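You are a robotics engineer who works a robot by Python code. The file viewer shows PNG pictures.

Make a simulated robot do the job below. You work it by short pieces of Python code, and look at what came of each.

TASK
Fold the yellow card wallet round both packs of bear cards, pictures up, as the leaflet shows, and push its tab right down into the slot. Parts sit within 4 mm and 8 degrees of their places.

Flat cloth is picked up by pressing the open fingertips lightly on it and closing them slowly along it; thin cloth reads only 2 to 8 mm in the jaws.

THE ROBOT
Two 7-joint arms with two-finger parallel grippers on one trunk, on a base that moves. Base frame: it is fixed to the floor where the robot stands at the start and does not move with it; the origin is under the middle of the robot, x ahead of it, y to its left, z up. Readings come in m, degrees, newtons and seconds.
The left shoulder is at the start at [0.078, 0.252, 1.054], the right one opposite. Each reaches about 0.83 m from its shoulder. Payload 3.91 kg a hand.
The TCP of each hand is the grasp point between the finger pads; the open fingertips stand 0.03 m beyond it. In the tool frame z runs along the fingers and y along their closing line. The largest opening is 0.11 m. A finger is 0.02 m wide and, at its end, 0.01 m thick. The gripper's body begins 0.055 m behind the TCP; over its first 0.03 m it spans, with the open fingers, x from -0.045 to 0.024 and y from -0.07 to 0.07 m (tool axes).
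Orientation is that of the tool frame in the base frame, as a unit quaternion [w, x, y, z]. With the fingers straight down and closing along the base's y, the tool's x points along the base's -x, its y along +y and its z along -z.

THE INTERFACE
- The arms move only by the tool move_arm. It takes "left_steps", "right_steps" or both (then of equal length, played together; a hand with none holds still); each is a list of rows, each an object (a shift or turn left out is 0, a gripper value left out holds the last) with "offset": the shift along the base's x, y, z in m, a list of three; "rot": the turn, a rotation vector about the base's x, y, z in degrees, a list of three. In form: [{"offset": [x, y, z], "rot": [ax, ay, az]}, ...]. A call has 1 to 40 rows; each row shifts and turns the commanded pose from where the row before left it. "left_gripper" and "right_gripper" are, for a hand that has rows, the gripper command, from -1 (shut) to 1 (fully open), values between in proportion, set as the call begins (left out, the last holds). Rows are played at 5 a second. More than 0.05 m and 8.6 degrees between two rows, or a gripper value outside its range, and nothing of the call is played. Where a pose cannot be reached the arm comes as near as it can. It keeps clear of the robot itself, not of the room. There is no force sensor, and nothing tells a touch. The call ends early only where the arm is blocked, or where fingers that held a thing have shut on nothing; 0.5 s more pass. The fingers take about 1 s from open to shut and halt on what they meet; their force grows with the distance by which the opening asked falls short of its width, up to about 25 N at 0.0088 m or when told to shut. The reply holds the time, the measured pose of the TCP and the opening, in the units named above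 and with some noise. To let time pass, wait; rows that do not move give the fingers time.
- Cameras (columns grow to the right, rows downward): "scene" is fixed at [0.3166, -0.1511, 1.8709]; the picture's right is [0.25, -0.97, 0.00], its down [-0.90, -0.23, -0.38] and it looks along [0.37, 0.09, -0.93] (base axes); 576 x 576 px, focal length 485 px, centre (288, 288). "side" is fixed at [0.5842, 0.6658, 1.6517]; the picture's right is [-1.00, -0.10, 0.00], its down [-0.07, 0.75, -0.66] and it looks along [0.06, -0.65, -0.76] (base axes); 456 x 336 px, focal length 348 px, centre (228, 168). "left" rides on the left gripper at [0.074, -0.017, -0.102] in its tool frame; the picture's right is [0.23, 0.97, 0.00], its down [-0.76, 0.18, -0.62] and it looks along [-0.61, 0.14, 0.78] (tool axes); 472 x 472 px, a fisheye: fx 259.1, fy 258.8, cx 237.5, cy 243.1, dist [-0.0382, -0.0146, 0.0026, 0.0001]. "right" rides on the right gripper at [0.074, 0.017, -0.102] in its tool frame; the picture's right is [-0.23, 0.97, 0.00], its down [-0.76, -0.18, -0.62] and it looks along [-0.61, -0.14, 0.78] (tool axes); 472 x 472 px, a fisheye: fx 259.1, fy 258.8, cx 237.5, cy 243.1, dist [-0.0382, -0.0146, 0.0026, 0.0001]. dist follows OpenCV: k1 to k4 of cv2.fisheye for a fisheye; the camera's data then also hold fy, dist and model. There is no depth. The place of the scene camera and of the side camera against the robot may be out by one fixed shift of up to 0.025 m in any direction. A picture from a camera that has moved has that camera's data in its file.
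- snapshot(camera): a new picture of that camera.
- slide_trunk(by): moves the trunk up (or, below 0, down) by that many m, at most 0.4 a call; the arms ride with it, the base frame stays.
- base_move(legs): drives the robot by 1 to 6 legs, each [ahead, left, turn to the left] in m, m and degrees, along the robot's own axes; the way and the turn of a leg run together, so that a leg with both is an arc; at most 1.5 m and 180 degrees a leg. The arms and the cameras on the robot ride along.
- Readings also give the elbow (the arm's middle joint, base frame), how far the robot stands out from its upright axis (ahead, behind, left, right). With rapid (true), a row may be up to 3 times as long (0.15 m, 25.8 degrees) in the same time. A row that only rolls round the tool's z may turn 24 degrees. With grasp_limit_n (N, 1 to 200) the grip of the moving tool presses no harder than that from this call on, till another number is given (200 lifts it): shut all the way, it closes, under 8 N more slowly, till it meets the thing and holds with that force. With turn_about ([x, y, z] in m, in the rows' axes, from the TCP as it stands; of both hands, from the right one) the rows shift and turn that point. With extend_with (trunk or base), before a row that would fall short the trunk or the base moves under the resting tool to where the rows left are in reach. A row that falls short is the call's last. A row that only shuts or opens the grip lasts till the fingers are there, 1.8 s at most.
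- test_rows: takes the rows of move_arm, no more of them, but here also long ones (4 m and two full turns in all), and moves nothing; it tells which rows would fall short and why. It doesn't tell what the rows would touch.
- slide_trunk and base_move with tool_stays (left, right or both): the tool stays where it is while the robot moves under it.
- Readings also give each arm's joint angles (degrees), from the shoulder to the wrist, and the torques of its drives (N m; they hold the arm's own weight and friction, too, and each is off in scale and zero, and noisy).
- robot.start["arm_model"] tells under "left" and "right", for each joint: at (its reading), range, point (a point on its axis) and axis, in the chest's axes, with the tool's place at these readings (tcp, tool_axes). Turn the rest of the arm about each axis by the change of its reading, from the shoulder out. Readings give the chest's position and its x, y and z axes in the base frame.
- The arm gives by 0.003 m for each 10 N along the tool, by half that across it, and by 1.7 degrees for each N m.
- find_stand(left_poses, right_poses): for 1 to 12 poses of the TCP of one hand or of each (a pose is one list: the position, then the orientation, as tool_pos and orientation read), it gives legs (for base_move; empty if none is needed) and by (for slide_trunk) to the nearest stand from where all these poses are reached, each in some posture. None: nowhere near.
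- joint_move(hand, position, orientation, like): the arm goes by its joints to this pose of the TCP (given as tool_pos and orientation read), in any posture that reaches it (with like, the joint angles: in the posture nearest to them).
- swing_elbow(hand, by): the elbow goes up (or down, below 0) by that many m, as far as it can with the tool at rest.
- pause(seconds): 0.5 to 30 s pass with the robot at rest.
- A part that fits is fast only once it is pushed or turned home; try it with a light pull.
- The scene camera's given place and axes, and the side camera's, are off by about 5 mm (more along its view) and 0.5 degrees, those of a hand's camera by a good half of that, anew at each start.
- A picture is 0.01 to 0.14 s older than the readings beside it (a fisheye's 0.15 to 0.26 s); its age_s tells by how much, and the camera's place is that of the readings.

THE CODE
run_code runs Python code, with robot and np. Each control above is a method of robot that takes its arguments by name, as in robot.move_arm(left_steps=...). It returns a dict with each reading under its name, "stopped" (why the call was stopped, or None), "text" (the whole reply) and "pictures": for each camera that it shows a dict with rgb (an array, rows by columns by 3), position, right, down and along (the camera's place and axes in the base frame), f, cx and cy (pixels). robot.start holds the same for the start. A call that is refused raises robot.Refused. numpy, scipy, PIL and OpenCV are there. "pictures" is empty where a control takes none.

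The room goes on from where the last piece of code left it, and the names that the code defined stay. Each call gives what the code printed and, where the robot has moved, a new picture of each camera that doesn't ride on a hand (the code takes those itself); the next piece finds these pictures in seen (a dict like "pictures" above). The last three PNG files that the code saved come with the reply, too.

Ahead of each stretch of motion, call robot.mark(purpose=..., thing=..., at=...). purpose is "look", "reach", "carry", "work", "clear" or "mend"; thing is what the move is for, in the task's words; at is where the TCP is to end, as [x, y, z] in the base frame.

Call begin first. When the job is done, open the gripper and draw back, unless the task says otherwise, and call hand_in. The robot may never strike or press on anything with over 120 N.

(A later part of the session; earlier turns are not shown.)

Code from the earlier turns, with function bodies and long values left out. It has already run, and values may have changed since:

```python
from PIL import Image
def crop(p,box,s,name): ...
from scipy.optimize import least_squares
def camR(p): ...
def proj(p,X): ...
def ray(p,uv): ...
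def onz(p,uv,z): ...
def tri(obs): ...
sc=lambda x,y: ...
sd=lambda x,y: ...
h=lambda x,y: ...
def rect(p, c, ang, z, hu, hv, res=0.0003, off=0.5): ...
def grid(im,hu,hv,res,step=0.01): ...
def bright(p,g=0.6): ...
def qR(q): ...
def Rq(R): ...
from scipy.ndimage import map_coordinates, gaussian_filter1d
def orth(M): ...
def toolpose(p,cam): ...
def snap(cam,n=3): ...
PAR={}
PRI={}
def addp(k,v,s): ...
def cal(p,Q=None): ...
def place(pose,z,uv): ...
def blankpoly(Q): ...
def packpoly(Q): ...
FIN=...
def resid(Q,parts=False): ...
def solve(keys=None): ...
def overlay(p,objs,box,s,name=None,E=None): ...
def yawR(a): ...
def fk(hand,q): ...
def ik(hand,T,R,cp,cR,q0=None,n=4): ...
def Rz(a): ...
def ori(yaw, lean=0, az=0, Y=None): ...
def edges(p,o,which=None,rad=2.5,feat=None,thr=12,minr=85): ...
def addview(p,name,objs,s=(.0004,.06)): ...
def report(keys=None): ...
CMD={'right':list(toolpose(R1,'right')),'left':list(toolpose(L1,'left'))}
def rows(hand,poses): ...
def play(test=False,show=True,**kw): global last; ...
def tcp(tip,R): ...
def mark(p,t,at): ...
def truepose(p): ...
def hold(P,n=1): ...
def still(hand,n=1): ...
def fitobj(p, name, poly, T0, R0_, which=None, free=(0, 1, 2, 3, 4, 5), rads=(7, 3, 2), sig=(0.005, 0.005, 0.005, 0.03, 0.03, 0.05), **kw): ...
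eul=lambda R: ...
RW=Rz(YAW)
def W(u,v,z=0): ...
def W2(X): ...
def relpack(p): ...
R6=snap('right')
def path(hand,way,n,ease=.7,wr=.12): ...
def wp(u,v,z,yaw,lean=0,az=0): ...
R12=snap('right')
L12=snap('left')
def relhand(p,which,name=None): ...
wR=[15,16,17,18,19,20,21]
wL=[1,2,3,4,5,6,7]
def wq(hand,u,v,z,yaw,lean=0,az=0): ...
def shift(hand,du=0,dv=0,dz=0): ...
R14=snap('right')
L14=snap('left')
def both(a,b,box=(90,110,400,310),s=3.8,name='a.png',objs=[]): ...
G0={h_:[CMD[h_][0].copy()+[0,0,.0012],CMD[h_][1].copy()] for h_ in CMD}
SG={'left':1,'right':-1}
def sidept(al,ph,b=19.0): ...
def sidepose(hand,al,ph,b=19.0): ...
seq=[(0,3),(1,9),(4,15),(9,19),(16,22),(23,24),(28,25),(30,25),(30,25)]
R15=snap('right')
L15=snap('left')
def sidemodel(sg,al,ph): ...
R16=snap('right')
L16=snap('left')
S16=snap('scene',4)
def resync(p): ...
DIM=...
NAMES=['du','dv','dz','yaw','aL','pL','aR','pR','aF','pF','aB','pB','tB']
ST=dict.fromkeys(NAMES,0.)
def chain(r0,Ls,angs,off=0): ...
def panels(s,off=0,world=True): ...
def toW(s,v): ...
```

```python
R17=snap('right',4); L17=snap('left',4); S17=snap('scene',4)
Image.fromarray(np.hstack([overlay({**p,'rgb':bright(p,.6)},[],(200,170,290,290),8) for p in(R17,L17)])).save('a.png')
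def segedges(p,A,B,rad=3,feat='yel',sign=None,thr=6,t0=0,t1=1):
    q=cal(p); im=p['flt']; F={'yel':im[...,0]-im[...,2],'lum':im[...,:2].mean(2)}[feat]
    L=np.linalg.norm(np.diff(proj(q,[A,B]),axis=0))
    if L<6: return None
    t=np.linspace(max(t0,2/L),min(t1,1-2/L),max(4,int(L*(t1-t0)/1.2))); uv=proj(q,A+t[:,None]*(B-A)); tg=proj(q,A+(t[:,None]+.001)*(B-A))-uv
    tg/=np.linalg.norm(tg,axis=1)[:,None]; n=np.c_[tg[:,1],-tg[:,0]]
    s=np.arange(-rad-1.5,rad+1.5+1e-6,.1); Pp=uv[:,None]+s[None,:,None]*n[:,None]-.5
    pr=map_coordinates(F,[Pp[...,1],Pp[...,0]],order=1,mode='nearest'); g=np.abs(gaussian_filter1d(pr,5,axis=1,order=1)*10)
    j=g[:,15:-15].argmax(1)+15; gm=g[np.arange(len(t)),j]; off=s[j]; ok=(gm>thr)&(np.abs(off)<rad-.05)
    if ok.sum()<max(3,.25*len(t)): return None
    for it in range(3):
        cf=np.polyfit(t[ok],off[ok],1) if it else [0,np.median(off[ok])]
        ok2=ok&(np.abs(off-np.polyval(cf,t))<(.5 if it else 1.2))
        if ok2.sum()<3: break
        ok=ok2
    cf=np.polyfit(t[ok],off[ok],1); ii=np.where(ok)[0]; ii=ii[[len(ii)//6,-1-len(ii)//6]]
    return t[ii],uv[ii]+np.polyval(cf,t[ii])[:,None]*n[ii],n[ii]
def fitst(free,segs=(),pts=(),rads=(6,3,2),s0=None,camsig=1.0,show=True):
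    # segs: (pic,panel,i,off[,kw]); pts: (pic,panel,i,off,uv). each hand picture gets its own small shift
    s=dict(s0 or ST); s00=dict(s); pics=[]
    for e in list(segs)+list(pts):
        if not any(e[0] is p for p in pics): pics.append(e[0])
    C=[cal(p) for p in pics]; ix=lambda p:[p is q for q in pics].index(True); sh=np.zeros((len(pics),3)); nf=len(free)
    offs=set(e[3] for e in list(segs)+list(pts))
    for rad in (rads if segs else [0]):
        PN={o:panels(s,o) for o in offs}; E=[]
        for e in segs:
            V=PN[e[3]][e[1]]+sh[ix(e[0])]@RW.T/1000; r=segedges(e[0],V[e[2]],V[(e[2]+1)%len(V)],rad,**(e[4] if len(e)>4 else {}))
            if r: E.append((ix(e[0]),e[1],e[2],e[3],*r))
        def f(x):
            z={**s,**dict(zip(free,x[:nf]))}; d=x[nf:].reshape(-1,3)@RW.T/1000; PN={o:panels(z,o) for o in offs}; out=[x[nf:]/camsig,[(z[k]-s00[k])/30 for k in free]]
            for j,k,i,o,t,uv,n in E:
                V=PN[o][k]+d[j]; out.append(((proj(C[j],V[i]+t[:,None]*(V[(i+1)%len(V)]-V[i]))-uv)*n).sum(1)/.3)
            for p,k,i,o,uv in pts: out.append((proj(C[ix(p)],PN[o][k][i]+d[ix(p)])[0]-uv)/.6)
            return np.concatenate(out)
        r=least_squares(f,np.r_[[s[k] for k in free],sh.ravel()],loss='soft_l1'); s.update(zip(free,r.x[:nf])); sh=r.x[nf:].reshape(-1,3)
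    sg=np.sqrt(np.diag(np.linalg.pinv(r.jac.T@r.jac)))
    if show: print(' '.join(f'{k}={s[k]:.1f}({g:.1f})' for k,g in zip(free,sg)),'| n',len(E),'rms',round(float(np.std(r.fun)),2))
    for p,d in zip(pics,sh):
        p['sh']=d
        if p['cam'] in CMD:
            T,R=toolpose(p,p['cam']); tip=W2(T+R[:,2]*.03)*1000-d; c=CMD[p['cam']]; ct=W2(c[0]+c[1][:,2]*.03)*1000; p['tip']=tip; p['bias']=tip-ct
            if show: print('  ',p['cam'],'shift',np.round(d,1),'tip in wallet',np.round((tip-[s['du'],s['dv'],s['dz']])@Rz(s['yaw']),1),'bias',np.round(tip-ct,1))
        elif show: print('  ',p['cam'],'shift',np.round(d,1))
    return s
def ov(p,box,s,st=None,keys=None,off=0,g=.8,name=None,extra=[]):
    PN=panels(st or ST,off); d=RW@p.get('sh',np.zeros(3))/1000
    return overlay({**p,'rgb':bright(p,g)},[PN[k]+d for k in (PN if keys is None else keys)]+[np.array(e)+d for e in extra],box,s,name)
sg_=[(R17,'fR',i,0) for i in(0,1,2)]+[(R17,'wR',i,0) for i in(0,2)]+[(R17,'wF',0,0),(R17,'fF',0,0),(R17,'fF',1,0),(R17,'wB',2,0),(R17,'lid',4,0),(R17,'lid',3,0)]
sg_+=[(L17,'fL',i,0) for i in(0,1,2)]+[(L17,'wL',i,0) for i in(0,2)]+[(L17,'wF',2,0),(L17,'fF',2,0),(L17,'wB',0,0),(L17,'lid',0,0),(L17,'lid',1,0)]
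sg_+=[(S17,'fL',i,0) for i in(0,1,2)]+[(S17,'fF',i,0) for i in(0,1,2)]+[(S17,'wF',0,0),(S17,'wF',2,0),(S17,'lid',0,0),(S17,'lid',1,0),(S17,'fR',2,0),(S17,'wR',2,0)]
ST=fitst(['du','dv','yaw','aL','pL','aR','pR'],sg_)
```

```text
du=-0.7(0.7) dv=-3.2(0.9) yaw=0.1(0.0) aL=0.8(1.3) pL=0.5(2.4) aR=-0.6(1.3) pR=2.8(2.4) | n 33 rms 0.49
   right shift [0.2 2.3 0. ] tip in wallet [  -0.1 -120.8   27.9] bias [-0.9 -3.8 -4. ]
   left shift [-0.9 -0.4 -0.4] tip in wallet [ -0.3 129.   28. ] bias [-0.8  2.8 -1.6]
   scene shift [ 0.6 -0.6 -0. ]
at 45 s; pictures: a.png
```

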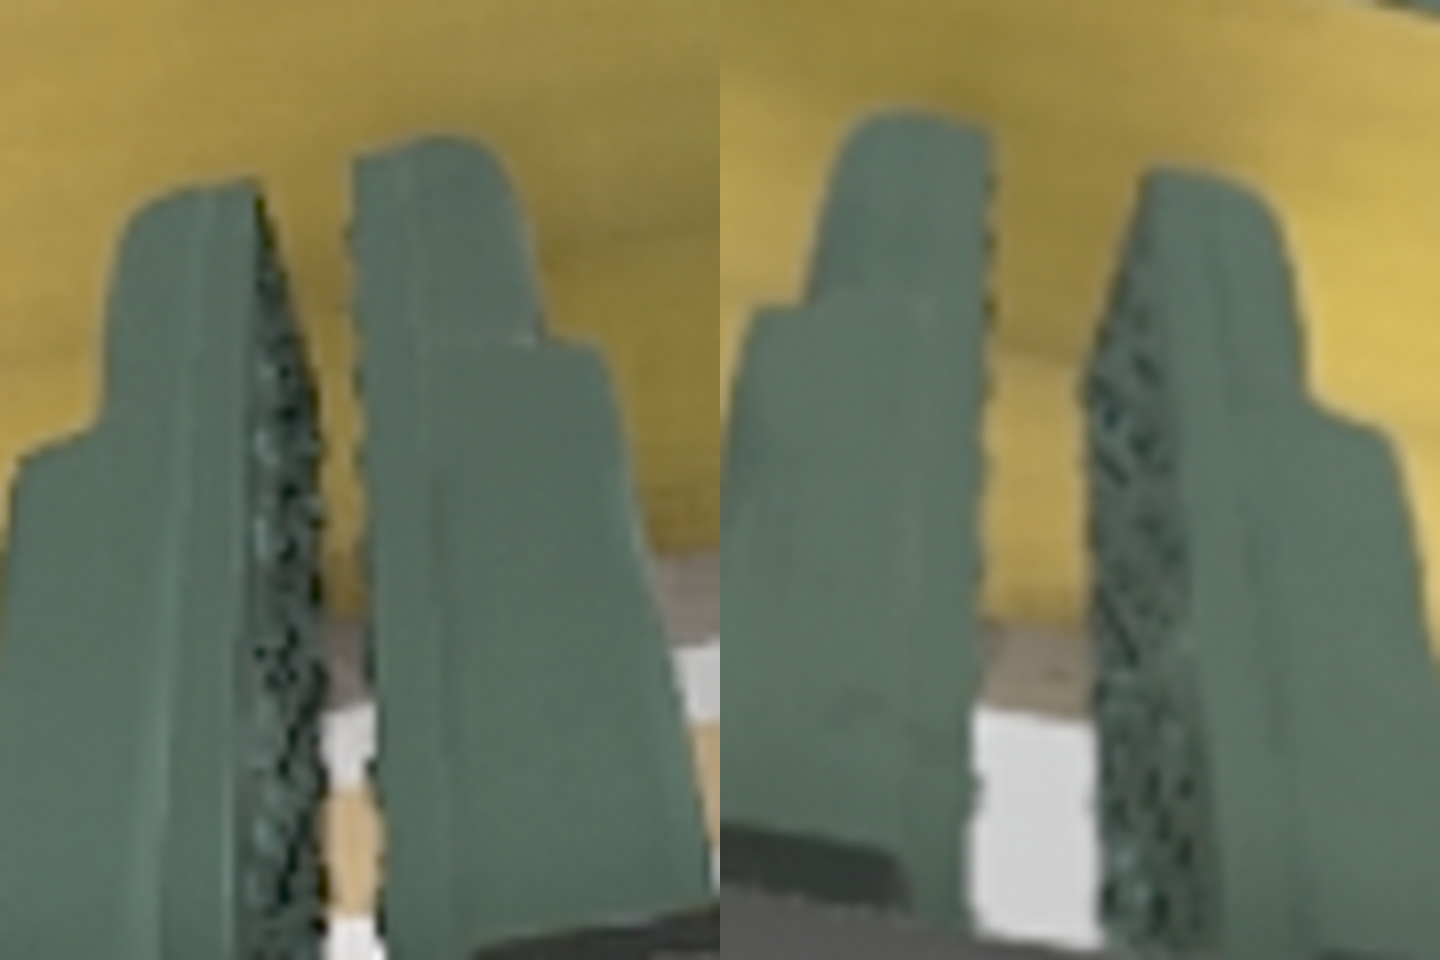

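```python
R18=snap('right',3); L18=snap('left',3)
Image.fromarray(np.hstack([overlay({**p,'rgb':bright(p,.6)},[],(200,170,290,290),7) for p in(R18,L18)])).save('a.png')
addview(R12,'R12',[('blank',wR,7)],s=(.0008,.1)); addview(L12,'L12',[('blank',wL,4)],s=(.0008,.1))
FIN[:]=[(p,sx,np.sign(y)*.0561,uv) for p,sx,y,uv in FIN]; PRI['fing'][1][1]=.0001
report()
YAW=np.degrees(PAR['blank'][2]); ZB=PAR['zb'][0]; RW=Rz(YAW)
relhand(R6,[0,1,2,3,5,6,7,8,9,11,13,15,21,22,23]); relhand(R14,wR); relhand(L14,wL)
ST=fitst(['du','dv','yaw','aL','pL','aR','pR'],sg_)
```

```text
shift [ -1.  -10.2 -20.8] +- [3.4 3.7 4.5]
scene [ 0.7  1.5  2.5  5.7  7.  -0.4] +- [3.4 3.3 4.3 2.1 2.7 1.4]
side [-0.8  0.1 -0.   5.5  1.5 -2.7] +- [3.2 3.3 4.5 2.3 2.2 1.7]
left [-1.3 -0.3  1.   6.9  1.5  1.3] +- [0.3 0.3 0.4 1.6 1.6 1.3]
right [-1.7 -2.   3.5  5.7  2.2 -3.7] +- [0.2 0.2 0.3 1.1 1.2 1.1]
fing [ 9.6 30. ] +- [0.1 0.1]
blank [ 742.7  219.  -218.3] +- [0.4 0.4 1.3]
zb [822.4] +- [0.5]
bd [ 56.5  77.3  55.5 105.4 145.3  43.6  87.5 153.3  65.1  90.  136.3  69.4 163.4  18.1 176.4  12.2] +- [2.  0.1 0.1 0.3 0.2 0.1 0.6 0.2 0.2 0.9 0.3 0.2 0.5 0.6 0.3 0.5]
p1 [ 613.3    9.3 -365.3] +- [0.4 0.4 1.9]
p2 [ 564.9 -117.4 -365.9] +- [0.5 0.5 2.2]
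zp [843.5] +- [0.6]
pd [73.1 52.1] +- [0.1 0.1]
tb [1.] +- [1.]
tp [1.2] +- [0.4]
R0 [ 0.4  0.3  0.5 -0.2 -0.2  0.2] +- [0.6 0.6 0.6 1.3 1.2 1. ]
L0 [0.2 0.5 0.3 1.1 0.1 0.9] +- [0.6 0.7 0.6 1.5 1.3 1.3]
R1 [-0.7 -0.5 -0.7 -0.1  0.6 -0.8] +- [0.5 0.5 0.4 0.9 0.9 0.8]
L1 [ 0.4  1.1 -1.3 -0.1 -0.4  0.2] +- [0.6 0.7 0.8 1.  1.  0.9]
R2 [-0.6 -0.8 -0.1  0.7  0.4  1.2] +- [0.5 0.4 0.4 1.4 1.2 1. ]
R3 [ 0.4  0.2  0.  -0.8 -0.3 -1. ] +- [0.6 0.4 0.4 1.5 1.5 1.2]
R4 [-0.3 -0.4 -0.6  0.4 -0.7  0.5] +- [0.4 0.4 0.4 1.3 1.1 0.9]
R12 [-0.7 -1.6  0.3 -0.4  0.3 -0.2] +- [0.5 0.5 0.4 1.6 1.5 1.1]
L12 [-0.3  0.6  0.2  1.1  0.4  0.4] +- [0.5 0.5 0.5 1.7 1.6 1.2]
edge rms 0.5815173917532686
right (14, 0.62) blank seen at [ 1.1 -1.2 -0.6] [-0.1  -0.02  0.06] tip [ 1.1 -0.4  0.6] [-180.     -0.26   89.68] cmd tip [   1.2 -121.    29.7]
right (7, 0.33) blank seen at [-0.2 -0.1  0.6] [-0.08  0.01  0.02] tip [   0.  -132.8   -1.2] [179.99  -1.41 -90.  ] cmd tip [   1.2 -121.    29.7]
left (7, 0.23) blank seen at [-1.7 -0.7 -0.1] [ 0.05 -0.   -0.05] tip [  0.2 132.8  -1.3] [179.96  -1.18  90.21] cmd tip [  0.5 122.2  27.4]
du=-0.4(0.7) dv=-3.3(0.7) yaw=0.1(0.0) aL=0.6(1.3) pL=0.7(2.4) aR=-0.7(1.3) pR=2.8(2.4) | n 33 rms 0.45
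   right shift [0.4 0.3 0. ] tip in wallet [   0.2 -119.5   25.7] bias [-1.1 -1.8 -4. ]
   left shift [-0.6  0.2 -0.2] tip in wallet [  0.  127.7  25.5] bias [-1.1  2.1 -1.9]
   scene shift [ 0.2 -0.6  0.2]
at 45 s; pictures: a.png
```

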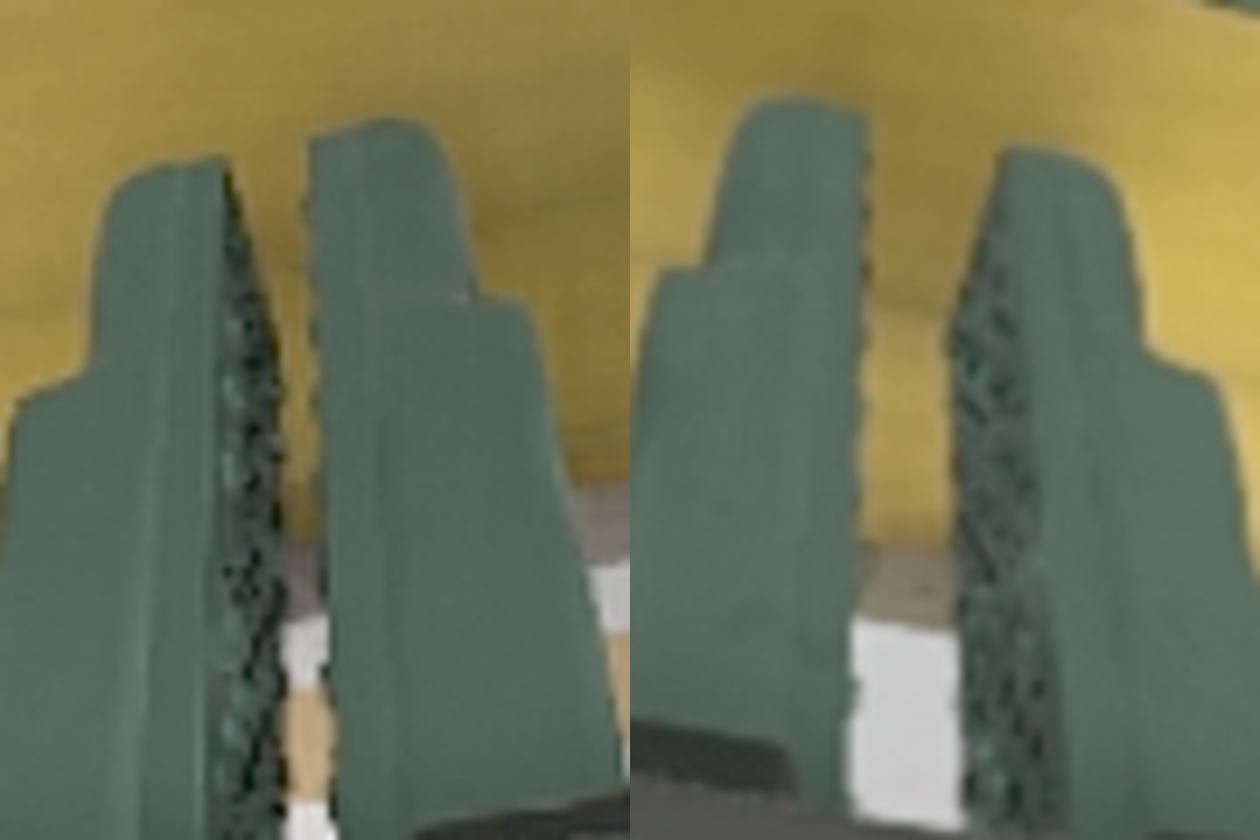

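```python
for p in(R18,L18): CMD[p['cam']]=list(toolpose(p,p['cam']))
q=cal(R12); print('rail end',[np.round(W2(onz(q,(x/3,y/3),ZB+.014))*1000,1) for x,y in[(872,398),(932,397)]])
BIAS={'right':-R17['sh'],'left':-L17['sh']}
def wq(hand,u,v,z,yaw,lean=0,az=0):
    x=Rz(ST['yaw'])@[u,v,z]+[ST['du'],ST['dv'],0]-BIAS[hand]
    return tcp(W(*(x/1000)),ori(yaw,lean,az,YAW+ST['yaw']))
gw=lambda w:w/55.-1
YH={'right':-270,'left':-90}
def sp(hand,v,z,lean=.5,u=5): return wq(hand,u,SG[hand]*v,z,YH[hand],lean,-90*SG[hand])
PP={h_:hold(path(h_,[sp(h_,156,16),sp(h_,158.5,4),sp(h_,158.5,-1.8)],7),2) for h_ in SG}
mark('mend','side flaps of the card wallet',PP['right'][-1][0])
play(**PP,right_gripper=gw(32),left_gripper=gw(32),grasp_limit_n=200)
def look(n=3):
    global Rn,Ln,Sn
    Rn=snap('right',n); Ln=snap('left',n); Sn=snap('scene',n); HIST.append((Rn,Ln,Sn))
HIST=[]
look()
def sidesegs():
    s=[(Rn,'fR',i,0) for i in(0,1,2)]+[(Rn,'wR',i,0) for i in(0,2)]+[(Rn,'wF',0,0),(Rn,'fF',0,0),(Rn,'wB',2,0),(Rn,'lid',4,0)]
    s+=[(Ln,'fL',i,0) for i in(0,1,2)]+[(Ln,'wL',i,0) for i in(0,2)]+[(Ln,'wF',2,0),(Ln,'fF',2,0),(Ln,'wB',0,0),(Ln,'lid',0,0)]
    s+=[(Sn,'fL',i,0) for i in(0,1,2)]+[(Sn,'fF',i,0) for i in(0,1,2)]+[(Sn,'wF',0,0),(Sn,'wF',2,0),(Sn,'lid',0,0),(Sn,'lid',1,0)]
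    return s
ST=fitst(['du','dv','yaw','aL','pL','aR','pR'],sidesegs())
def show2(box=(60,110,440,310),s=3.6,**k): Image.fromarray(np.vstack([ov(p,box,s,**k) for p in(Rn,Ln)])).save('a.png')
show2()
```

```text
rail end [array([ -32.7, -177.4,   14. ]), array([ -42.1, -176.2,   14. ])]
t 46.5 stopped None ["left joints allow a turn about the tool's z of: [160.0, -180.0]", "right joints allow a turn about the tool's z of: [20.0, -320.0]"]
  left cmd [0.7798 0.3696 0.8505] read [0.78   0.3694 0.8508] w 0.0321 q [120.0, 25.7, -89.3, 108.7, 87.7, -91.0, -6.2] tq [20.39, -0.52, 8.08, 0.65, -0.06, -0.05, 0.03]
  right cmd [0.713  0.0604 0.8506] read [0.7115 0.0595 0.8493] w 0.0319 q [127.7, 54.1, -98.5, 117.4, -89.8, 85.2, 152.3] tq [14.93, -1.09, 6.53, 0.95, -0.09, -0.17, 0.09]
du=-0.0(0.6) dv=-3.2(0.8) yaw=0.2(0.1) aL=1.5(2.1) pL=-1.1(3.5) aR=0.7(3.1) pR=1.0(4.3) | n 17 rms 0.22
   right shift [0.1 0.3 0.3] tip in wallet [   4.2 -158.2   -1.7] bias [-0.6  0.1  0. ]
   left shift [-0.   0.2 -0.1] tip in wallet [  5.  158.5  -1.7] bias [ 0.8 -0.   0.3]
   scene shift [-0.  -0.5 -0.1]
at 47 s; pictures: scene, side, a.png
```

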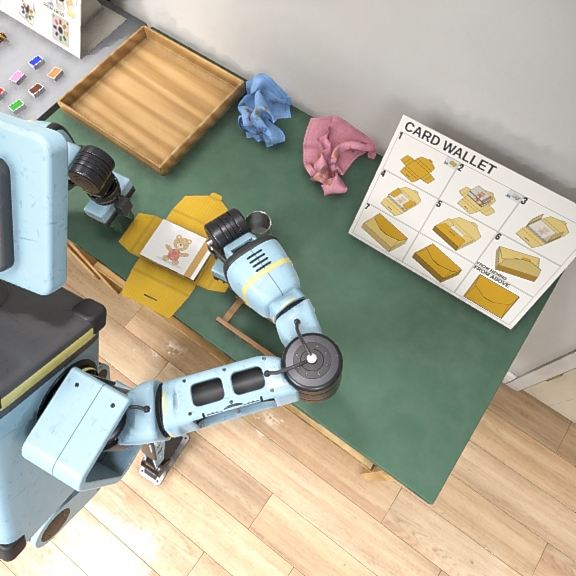

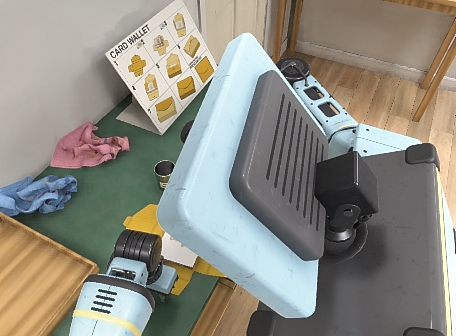

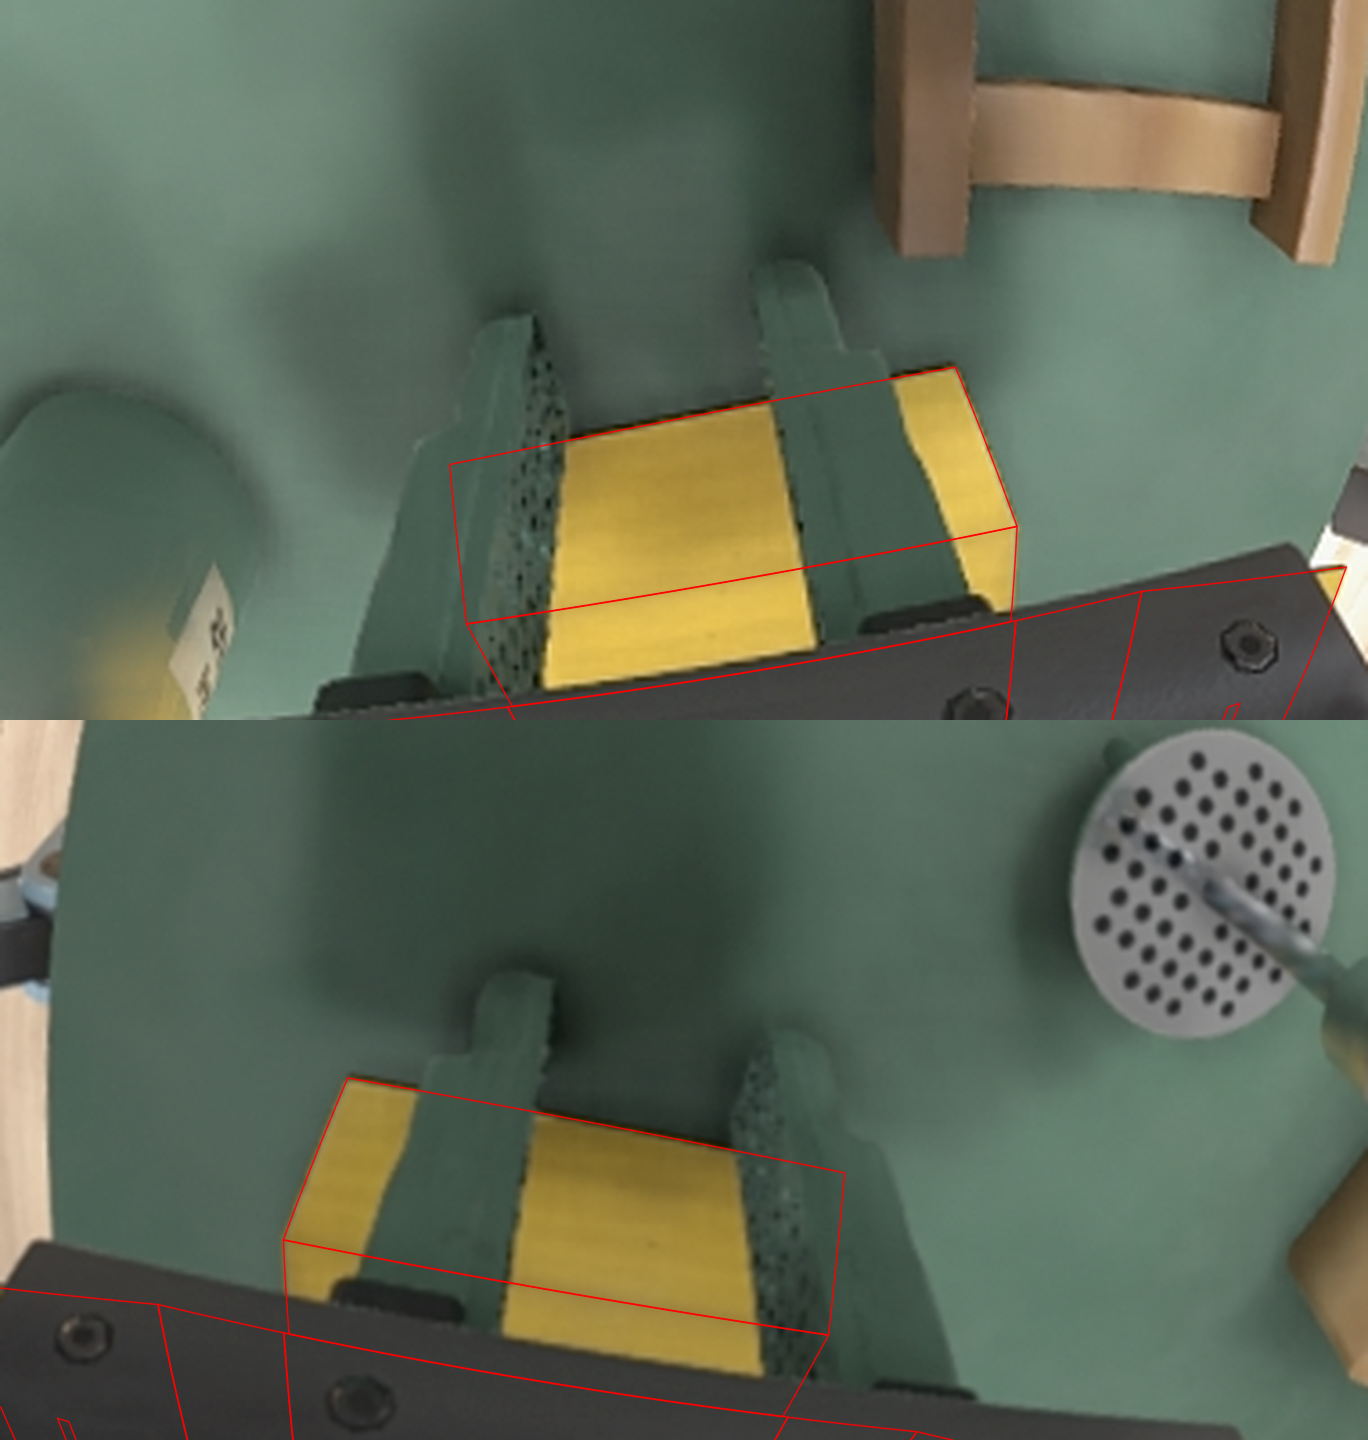

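```python
def edge_in_tool(p,x0=-.012,z=.028,ys=(-.008,.012),rad=8):
    T,R=toolpose(p,p['cam']); sg=1 if p['cam']=='right' else -1
    r=segedges(p,T+R@[x0,sg*ys[0],z],T+R@[x0,sg*ys[1],z],rad)
    if not r: return None
    out=[]
    for uv in r[1]:
        o,d=ray(cal(p),uv); o=R.T@(o-T); d=R.T@d; out.append((o+d*(z-o[2])/d[2])[0]*1000)
    return np.round(out,2)
print(edge_in_tool(Rn),edge_in_tool(Ln))
mark('work','side flaps of the card wallet',CMD['right'][0])
play(right=hold(path('right',[shift('right',0,3.9,-.6)],3),2),left=hold(path('left',[shift('left',0,-4.1,-.9)],3),2))
look(); print(edge_in_tool(Rn),edge_in_tool(Ln))
ST=fitst(['du','dv','yaw','aL','pL','aR','pR'],sidesegs()); show2(keys=[])
```

```text
[-13.85 -13.79] [-13.85 -13.83]
t 47.6 stopped None ["left joints allow a turn about the tool's z of: [160.0, -180.0]", "right joints allow a turn about the tool's z of: [20.0, -320.0]"]
  left cmd [0.7789 0.3656 0.8496] read [0.7789 0.3666 0.8503] w 0.0322 q [120.0, 25.1, -89.3, 108.3, 87.6, -91.1, -5.8] tq [18.73, -2.04, 7.22, 0.01, -0.14, 0.39, 0.03]
  right cmd [0.7138 0.0642 0.85  ] read [0.7125 0.0634 0.8496] w 0.0319 q [127.6, 53.6, -98.5, 117.3, -89.8, 85.3, 152.7] tq [14.18, -2.22, 6.52, 0.65, 0.19, -0.4, 0.07]
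[-10.97 -10.84] [-10.53 -10.48]
du=-0.3(0.6) dv=-3.6(0.8) yaw=0.2(0.1) aL=0.7(2.2) pL=-0.1(3.6) aR=1.7(2.9) pR=-0.6(4.0) | n 17 rms 0.22
   right shift [ 0.1 -0.1 -0.1] tip in wallet [   4.4 -155.2   -1.7] bias [-0.6 -1.2  0.7]
   left shift [-0.3  0.3  0.1] tip in wallet [  4.8 155.4  -1.7] bias [0.3 0.6 1.2]
   scene shift [ 0.2 -0.2  0.1]
at 48 s; pictures: scene, side, a.png
```

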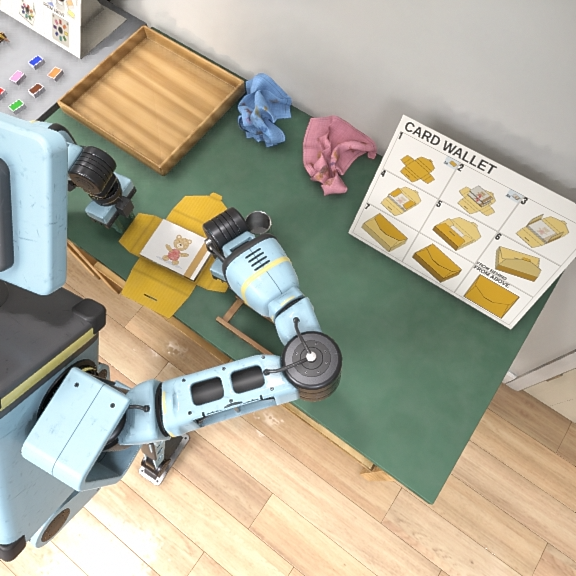

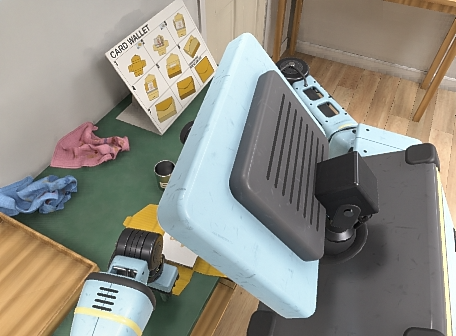

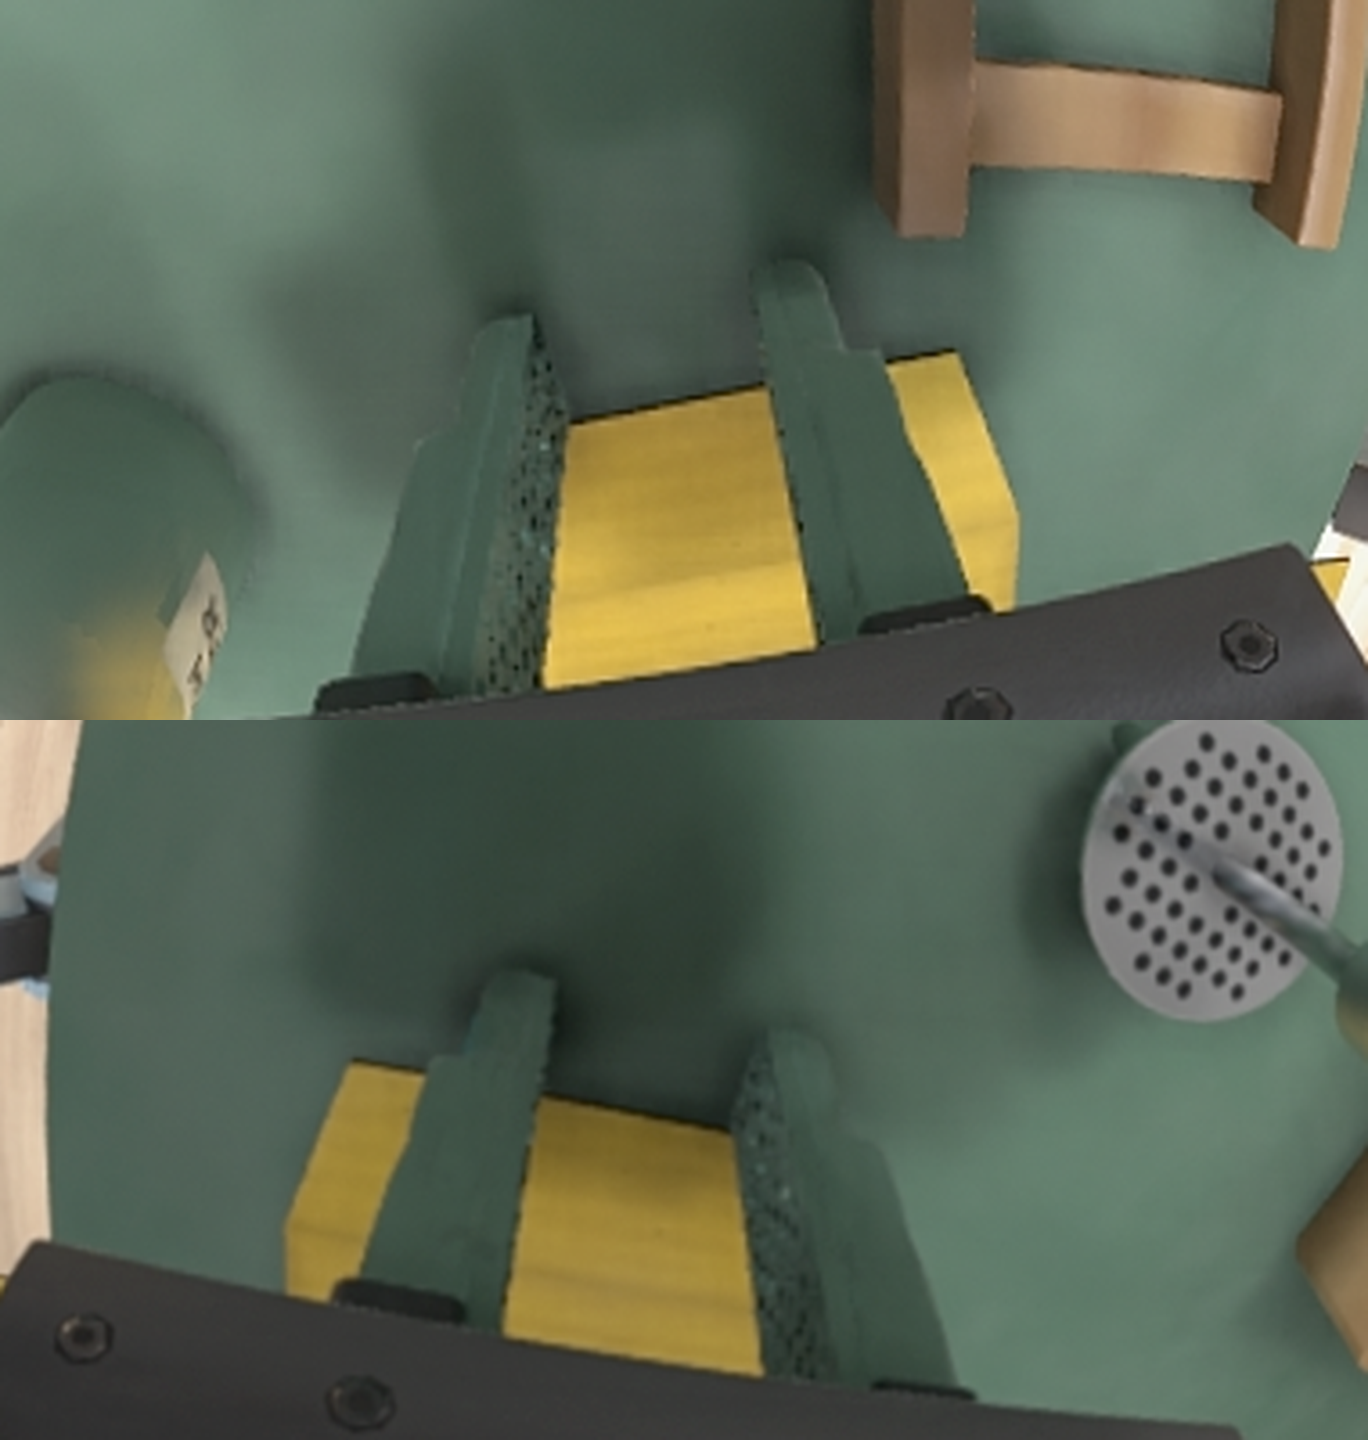

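```python
G0={h_:[CMD[h_][0].copy(),CMD[h_][1].copy()] for h_ in CMD}
def gp(hand,inw,up): return (G0[hand][0]+RW@np.array([0,-SG[hand]*inw,up])/1000,G0[hand][1])
def tipd(al,ph): v,z=sidept(al,ph,39.8); return 145.3-v,z
seq=[(.6,0),(.7,.3),(.8,1.5),(1.0,3.5),(1.3,6),(1.6,8),(1.7,9),(1.7,9),(1.7,9)]
print(tipd(0,11.5),tipd(5,3))
mark('work','side walls of the card wallet',gp('right',68,66)[0])
play(right=[gp('right',*s) for s in seq],left=[gp('left',*s) for s in seq])
look(1); print(edge_in_tool(Rn,rad=14),edge_in_tool(Ln,rad=14))
ST=fitst(['du','dv','yaw','aL','pL','aR','pR'],sidesegs(),rads=(10,5,2)); show2()
```

```text
(np.float64(0.7989967560909861), np.float64(7.9348437898044475)) (np.float64(0.4950209080890886), np.float64(8.00559693796933))
t 49.5 stopped None ["left joints allow a turn about the tool's z of: [160.0, -180.0]", "right joints allow a turn about the tool's z of: [20.0, -320.0]"]
  left cmd [0.7785 0.364  0.8586] read [0.779  0.3636 0.856 ] w 0.032 q [120.5, 24.9, -88.6, 108.3, 88.1, -91.4, -5.8] tq [19.22, 0.35, 7.88, 0.45, 0.01, 0.1, 0.02]
  right cmd [0.7142 0.0659 0.859 ] read [0.7112 0.0642 0.8577] w 0.032 q [128.2, 53.4, -97.8, 117.5, -88.9, 86.0, 153.0] tq [15.31, -0.68, 7.16, 0.24, -0.12, 0.01, 0.01]
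[-4.09 -3.97] [-4.66 -4.66]
du=-0.1(0.8) dv=-3.2(0.8) yaw=0.1(0.1) aL=2.5(2.3) pL=-0.4(3.7) aR=1.1(2.4) pR=1.7(3.9) | n 21 rms 0.72
   right shift [1.1 0.3 0.5] tip in wallet [   4.1 -152.8    6.4] bias [-0.9 -0.1 -0.2]
   left shift [-1.1  0.3 -0.5] tip in wallet [  5.6 152.9   5.7] bias [ 1.6  0.1 -0.4]
   scene shift [-0.  -0.7 -0.1]
at 50 s; pictures: scene, side, a.png
```

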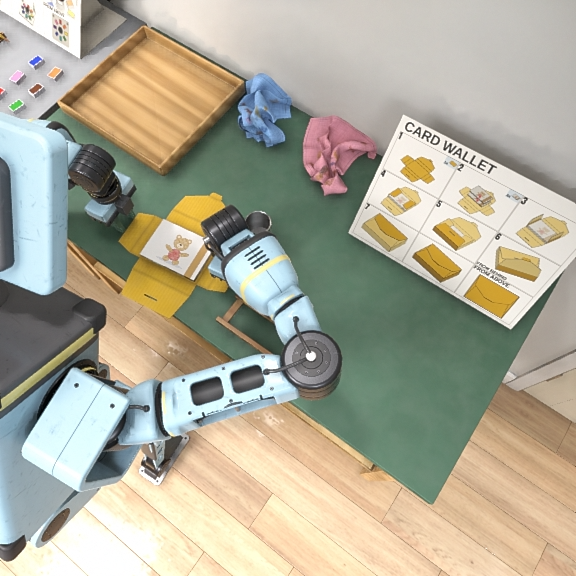

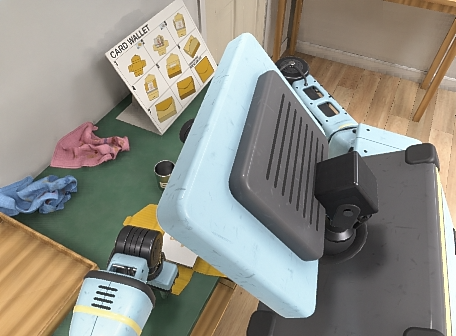

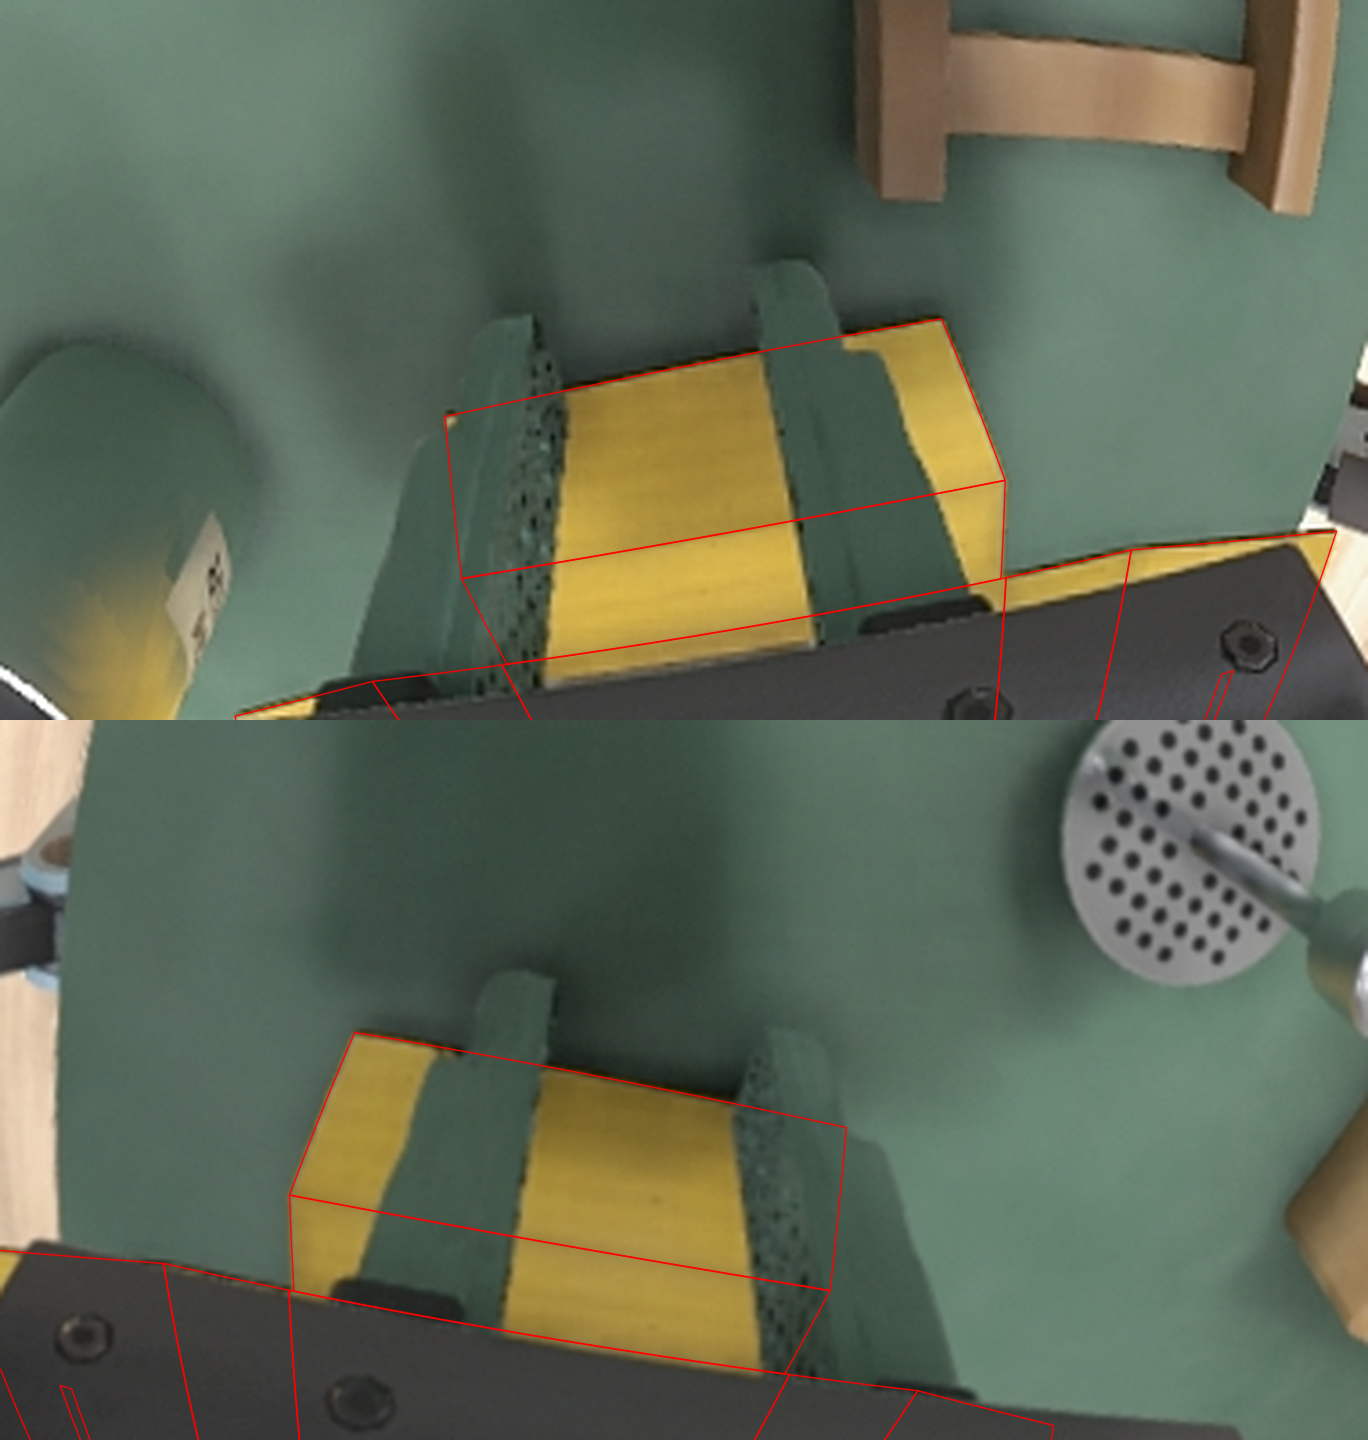

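```python
look(5)
s=[(Rn,'fR',1,0),(Rn,'fR',2,0),(Rn,'wR',2,0),(Rn,'wF',0,0),(Rn,'fF',0,0),(Rn,'lid',4,0,dict(t0=0,t1=.5))]
s+=[(Ln,'fL',0,0),(Ln,'fL',1,0,dict(t1=.75)),(Ln,'wL',0,0),(Ln,'fF',2,0,dict(t1=.5))]
s+=[(Sn,'fL',i,0) for i in(0,1,2)]+[(Sn,'fF',i,0) for i in(0,1,2)]+[(Sn,'wF',0,0),(Sn,'wF',2,0),(Sn,'lid',0,0),(Sn,'lid',1,0),(Sn,'fR',2,0),(Sn,'wL',0,0),(Sn,'wL',2,0)]
ST=fitst(['du','dv','yaw','aL','pL','aR','pR'],s,rads=(3,2))
print(tipd(ST['aL'],ST['pL']),tipd(ST['aR'],ST['pR']))
Image.fromarray(np.vstack([np.hstack([ov(H_[0],(190,170,350,270),4.5,keys=[]),ov(H_[1],(130,170,290,270),4.5,keys=[])]) for H_ in (HIST[0],HIST[1],HIST[-1])])).save('a.png')
for H_ in (HIST[0],HIST[1],HIST[-1]): print([eul(RW.T@toolpose(p,p['cam'])[1]) for p in H_[:2]],[np.round(W2(toolpose(p,p['cam'])[0])*1000,1) for p in H_[:2]])
```

```text
du=-0.2(0.8) dv=-3.1(0.8) yaw=0.1(0.1) aL=1.1(2.2) pL=1.2(3.6) aR=0.4(2.3) pR=2.7(3.8) | n 23 rms 0.36
   right shift [1.1 0.5 0.2] tip in wallet [   4.2 -153.1    6.6] bias [-0.9 -0.3  0. ]
   left shift [-1.   0.2  0.2] tip in wallet [  5.6 152.8   4.9] bias [ 1.5  0.2 -1.2]
   scene shift [-0.  -0.9  0.1]
(np.float64(0.0359775508800908), np.float64(2.0989115454564518)) (np.float64(0.056825128762653776), np.float64(2.2998495542216797))
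[array([-179.98,   -0.53,  -89.99]), array([-179.78,   -0.65,   90.18])] [array([   4.8, -160.8,   28.5]), array([  4.5, 155.2,  28.2])]
[array([-179.84,   -0.75,  -90.  ]), array([-179.8 ,   -0.65,   90.2 ])] [array([   4.8, -158.5,   28.2]), array([  3.8, 151.8,  28.4])]
[array([179.98,  -0.59, -89.98]), array([179.97,  -0.4 ,  90.16])] [array([   5.5, -155.4,   36.8]), array([  4.1, 149.7,  35.2])]
at 50 s; pictures: a.png
```

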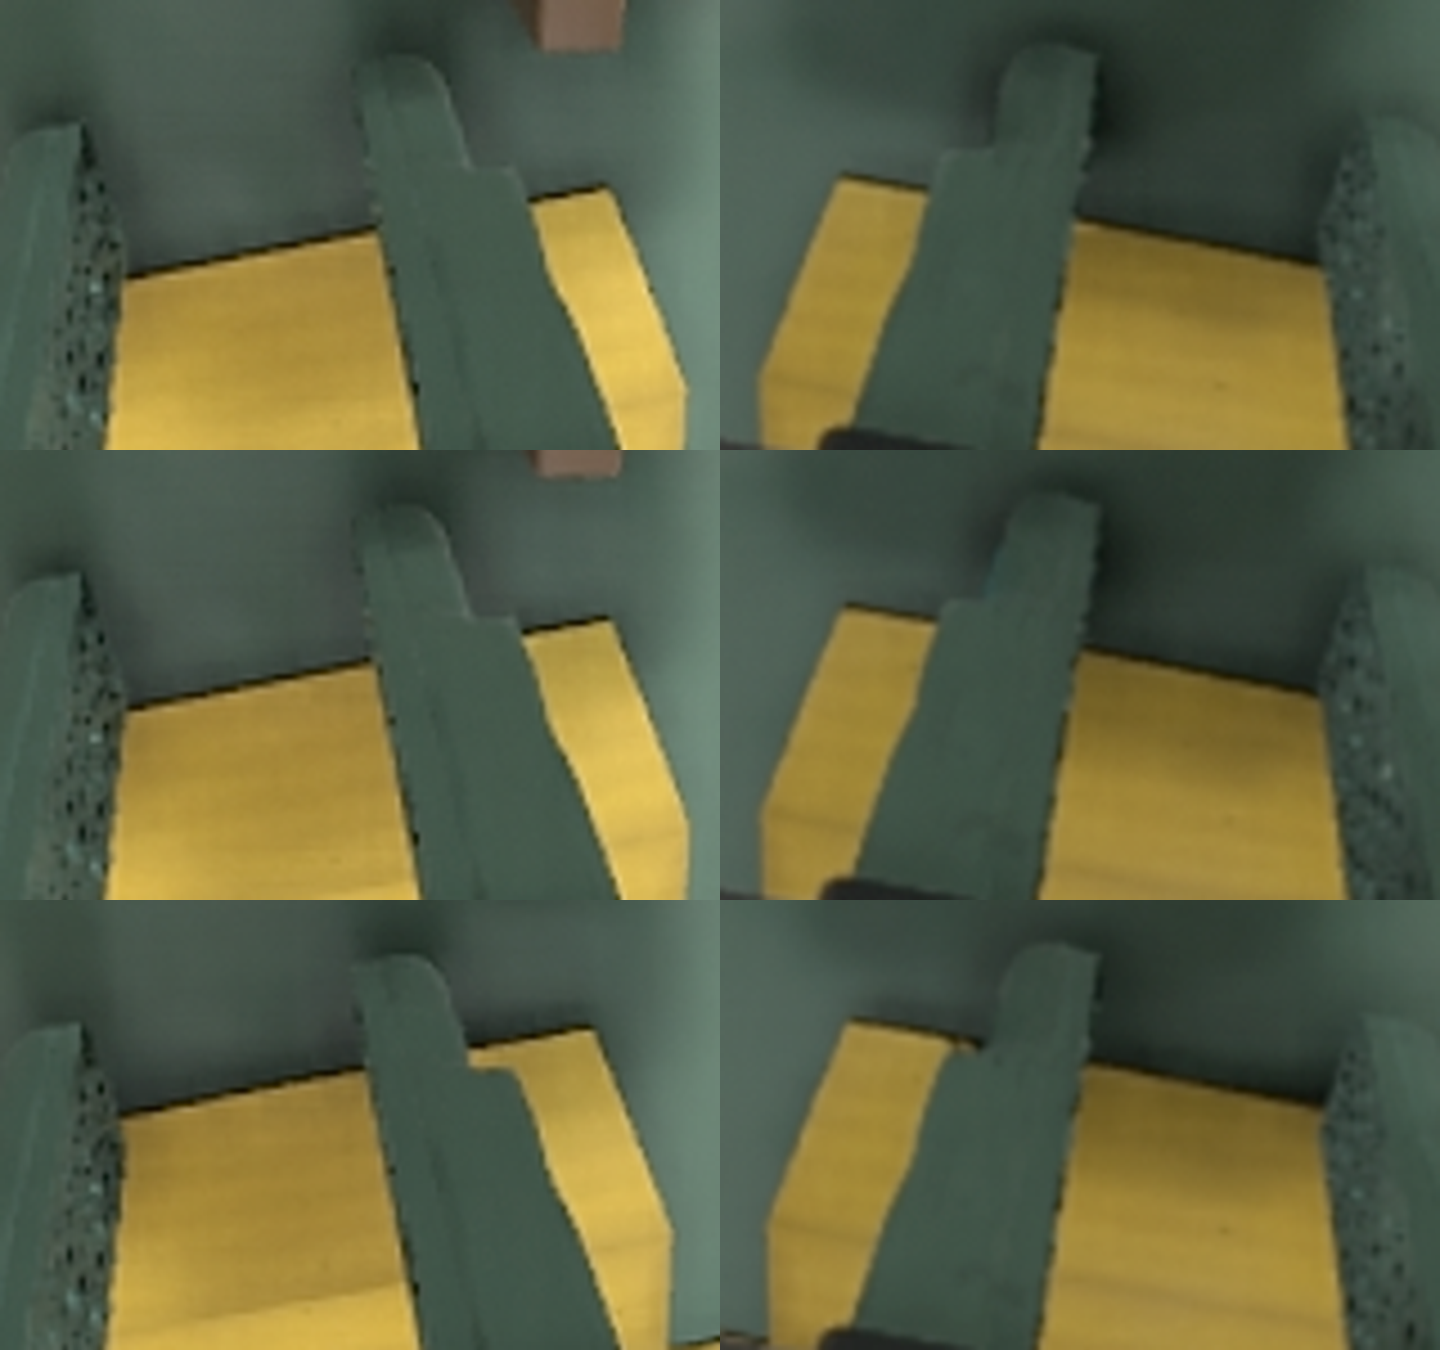

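```python
seq=[(0,8.5),(-2.5,6),(-3,2.5),(-2.5,.5),(-1,0),(.3,0),(.7,0),(.7,0)]
mark('mend','side flaps of the card wallet',gp('right',1,4)[0])
play(right=[gp('right',*s) for s in seq],left=[gp('left',*s) for s in seq])
look(1); print(edge_in_tool(Rn,rad=14),edge_in_tool(Ln,rad=14))
seq=[(.8,1.5),(.9,3.5),(1.,4.5),(1.,4.5),(1.,4.5)]
play(right=[gp('right',*s) for s in seq],left=[gp('left',*s) for s in seq])
look(1); print(edge_in_tool(Rn,rad=14),edge_in_tool(Ln,rad=14))
def sidesegs2():
    s=[(Rn,'fR',1,0),(Rn,'fR',2,0),(Rn,'wR',2,0,dict(t1=.8)),(Rn,'fF',0,0,dict(t0=.8))]
    s+=[(Ln,'fL',0,0),(Ln,'fL',1,0,dict(t1=.75)),(Ln,'wL',0,0,dict(t0=.3))]
    return s+[(Sn,'fL',i,0) for i in(0,1,2)]+[(Sn,'fF',i,0) for i in(0,1,2)]+[(Sn,'wF',0,0),(Sn,'wF',2,0),(Sn,'lid',0,0),(Sn,'lid',1,0),(Sn,'fR',2,0),(Sn,'wL',0,0),(Sn,'wL',2,0)]
ST=fitst(['du','dv','yaw','aL','pL','aR','pR'],sidesegs2(),rads=(6,3,2)); print(tipd(ST['aL'],ST['pL']),tipd(ST['aR'],ST['pR']))
Image.fromarray(np.vstack([np.hstack([ov(H_[0],(190,170,350,290),4.5,keys=[]),ov(H_[1],(130,170,290,290),4.5,keys=[])]) for H_ in HIST[-2:]])).save('a.png')
```

```text
t 51.2 stopped None ["left joints allow a turn about the tool's z of: [160.0, -180.0]", "right joints allow a turn about the tool's z of: [20.0, -320.0]"]
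  left cmd [0.7788 0.3649 0.8496] read [0.78   0.3656 0.8496] w 0.032 q [119.7, 25.1, -89.0, 108.3, 87.3, -91.1, -5.9] tq [19.05, -1.67, 7.41, 0.6, 0.02, 0.49, 0.04]
  right cmd [0.714  0.0649 0.85  ] read [0.7114 0.0639 0.8509] w 0.032 q [127.3, 53.5, -98.1, 117.3, -89.9, 85.5, 152.9] tq [14.66, -2.35, 7.43, 0.72, 0.01, -0.43, 0.12]
[-10.8 -10.8] [-10.51 -10.55]
t 52.3 stopped None ["left joints allow a turn about the tool's z of: [160.0, -180.0]", "right joints allow a turn about the tool's z of: [20.0, -320.0]"]
  left cmd [0.7787 0.3646 0.8541] read [0.7789 0.3644 0.8519] w 0.032 q [120.0, 25.0, -88.8, 108.4, 87.6, -91.5, -5.7] tq [19.9, -2.88, 8.63, 0.39, 0.19, 0.61, 0.06]
  right cmd [0.714  0.0652 0.8545] read [0.7116 0.0645 0.8537] w 0.032 q [127.6, 53.5, -97.8, 117.6, -89.6, 85.9, 153.1] tq [15.22, -1.89, 7.55, 0.7, 0.28, -0.62, 0.06]
[-10.56 -10.53] [-10.23 -10.29]
du=-0.7(0.8) dv=-2.9(0.9) yaw=0.2(0.1) aL=4.7(2.3) pL=-0.9(3.5) aR=3.0(2.3) pR=1.7(3.6) | n 20 rms 0.35
   right shift [0.9 0.7 0.3] tip in wallet [   4.5 -155.     1.8] bias [-1.1 -1.2 -0.4]
   left shift [-1.   0.   0.2] tip in wallet [  5.4 153.8   0.4] bias [ 0.6  0.6 -1.2]
   scene shift [ 0.  -0.8  0.1]
(np.float64(0.1807681618376762), np.float64(4.929837226349955)) (np.float64(0.17467297297321238), np.float64(4.7759308323202365))
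at 52 s; pictures: scene, side, a.png
```

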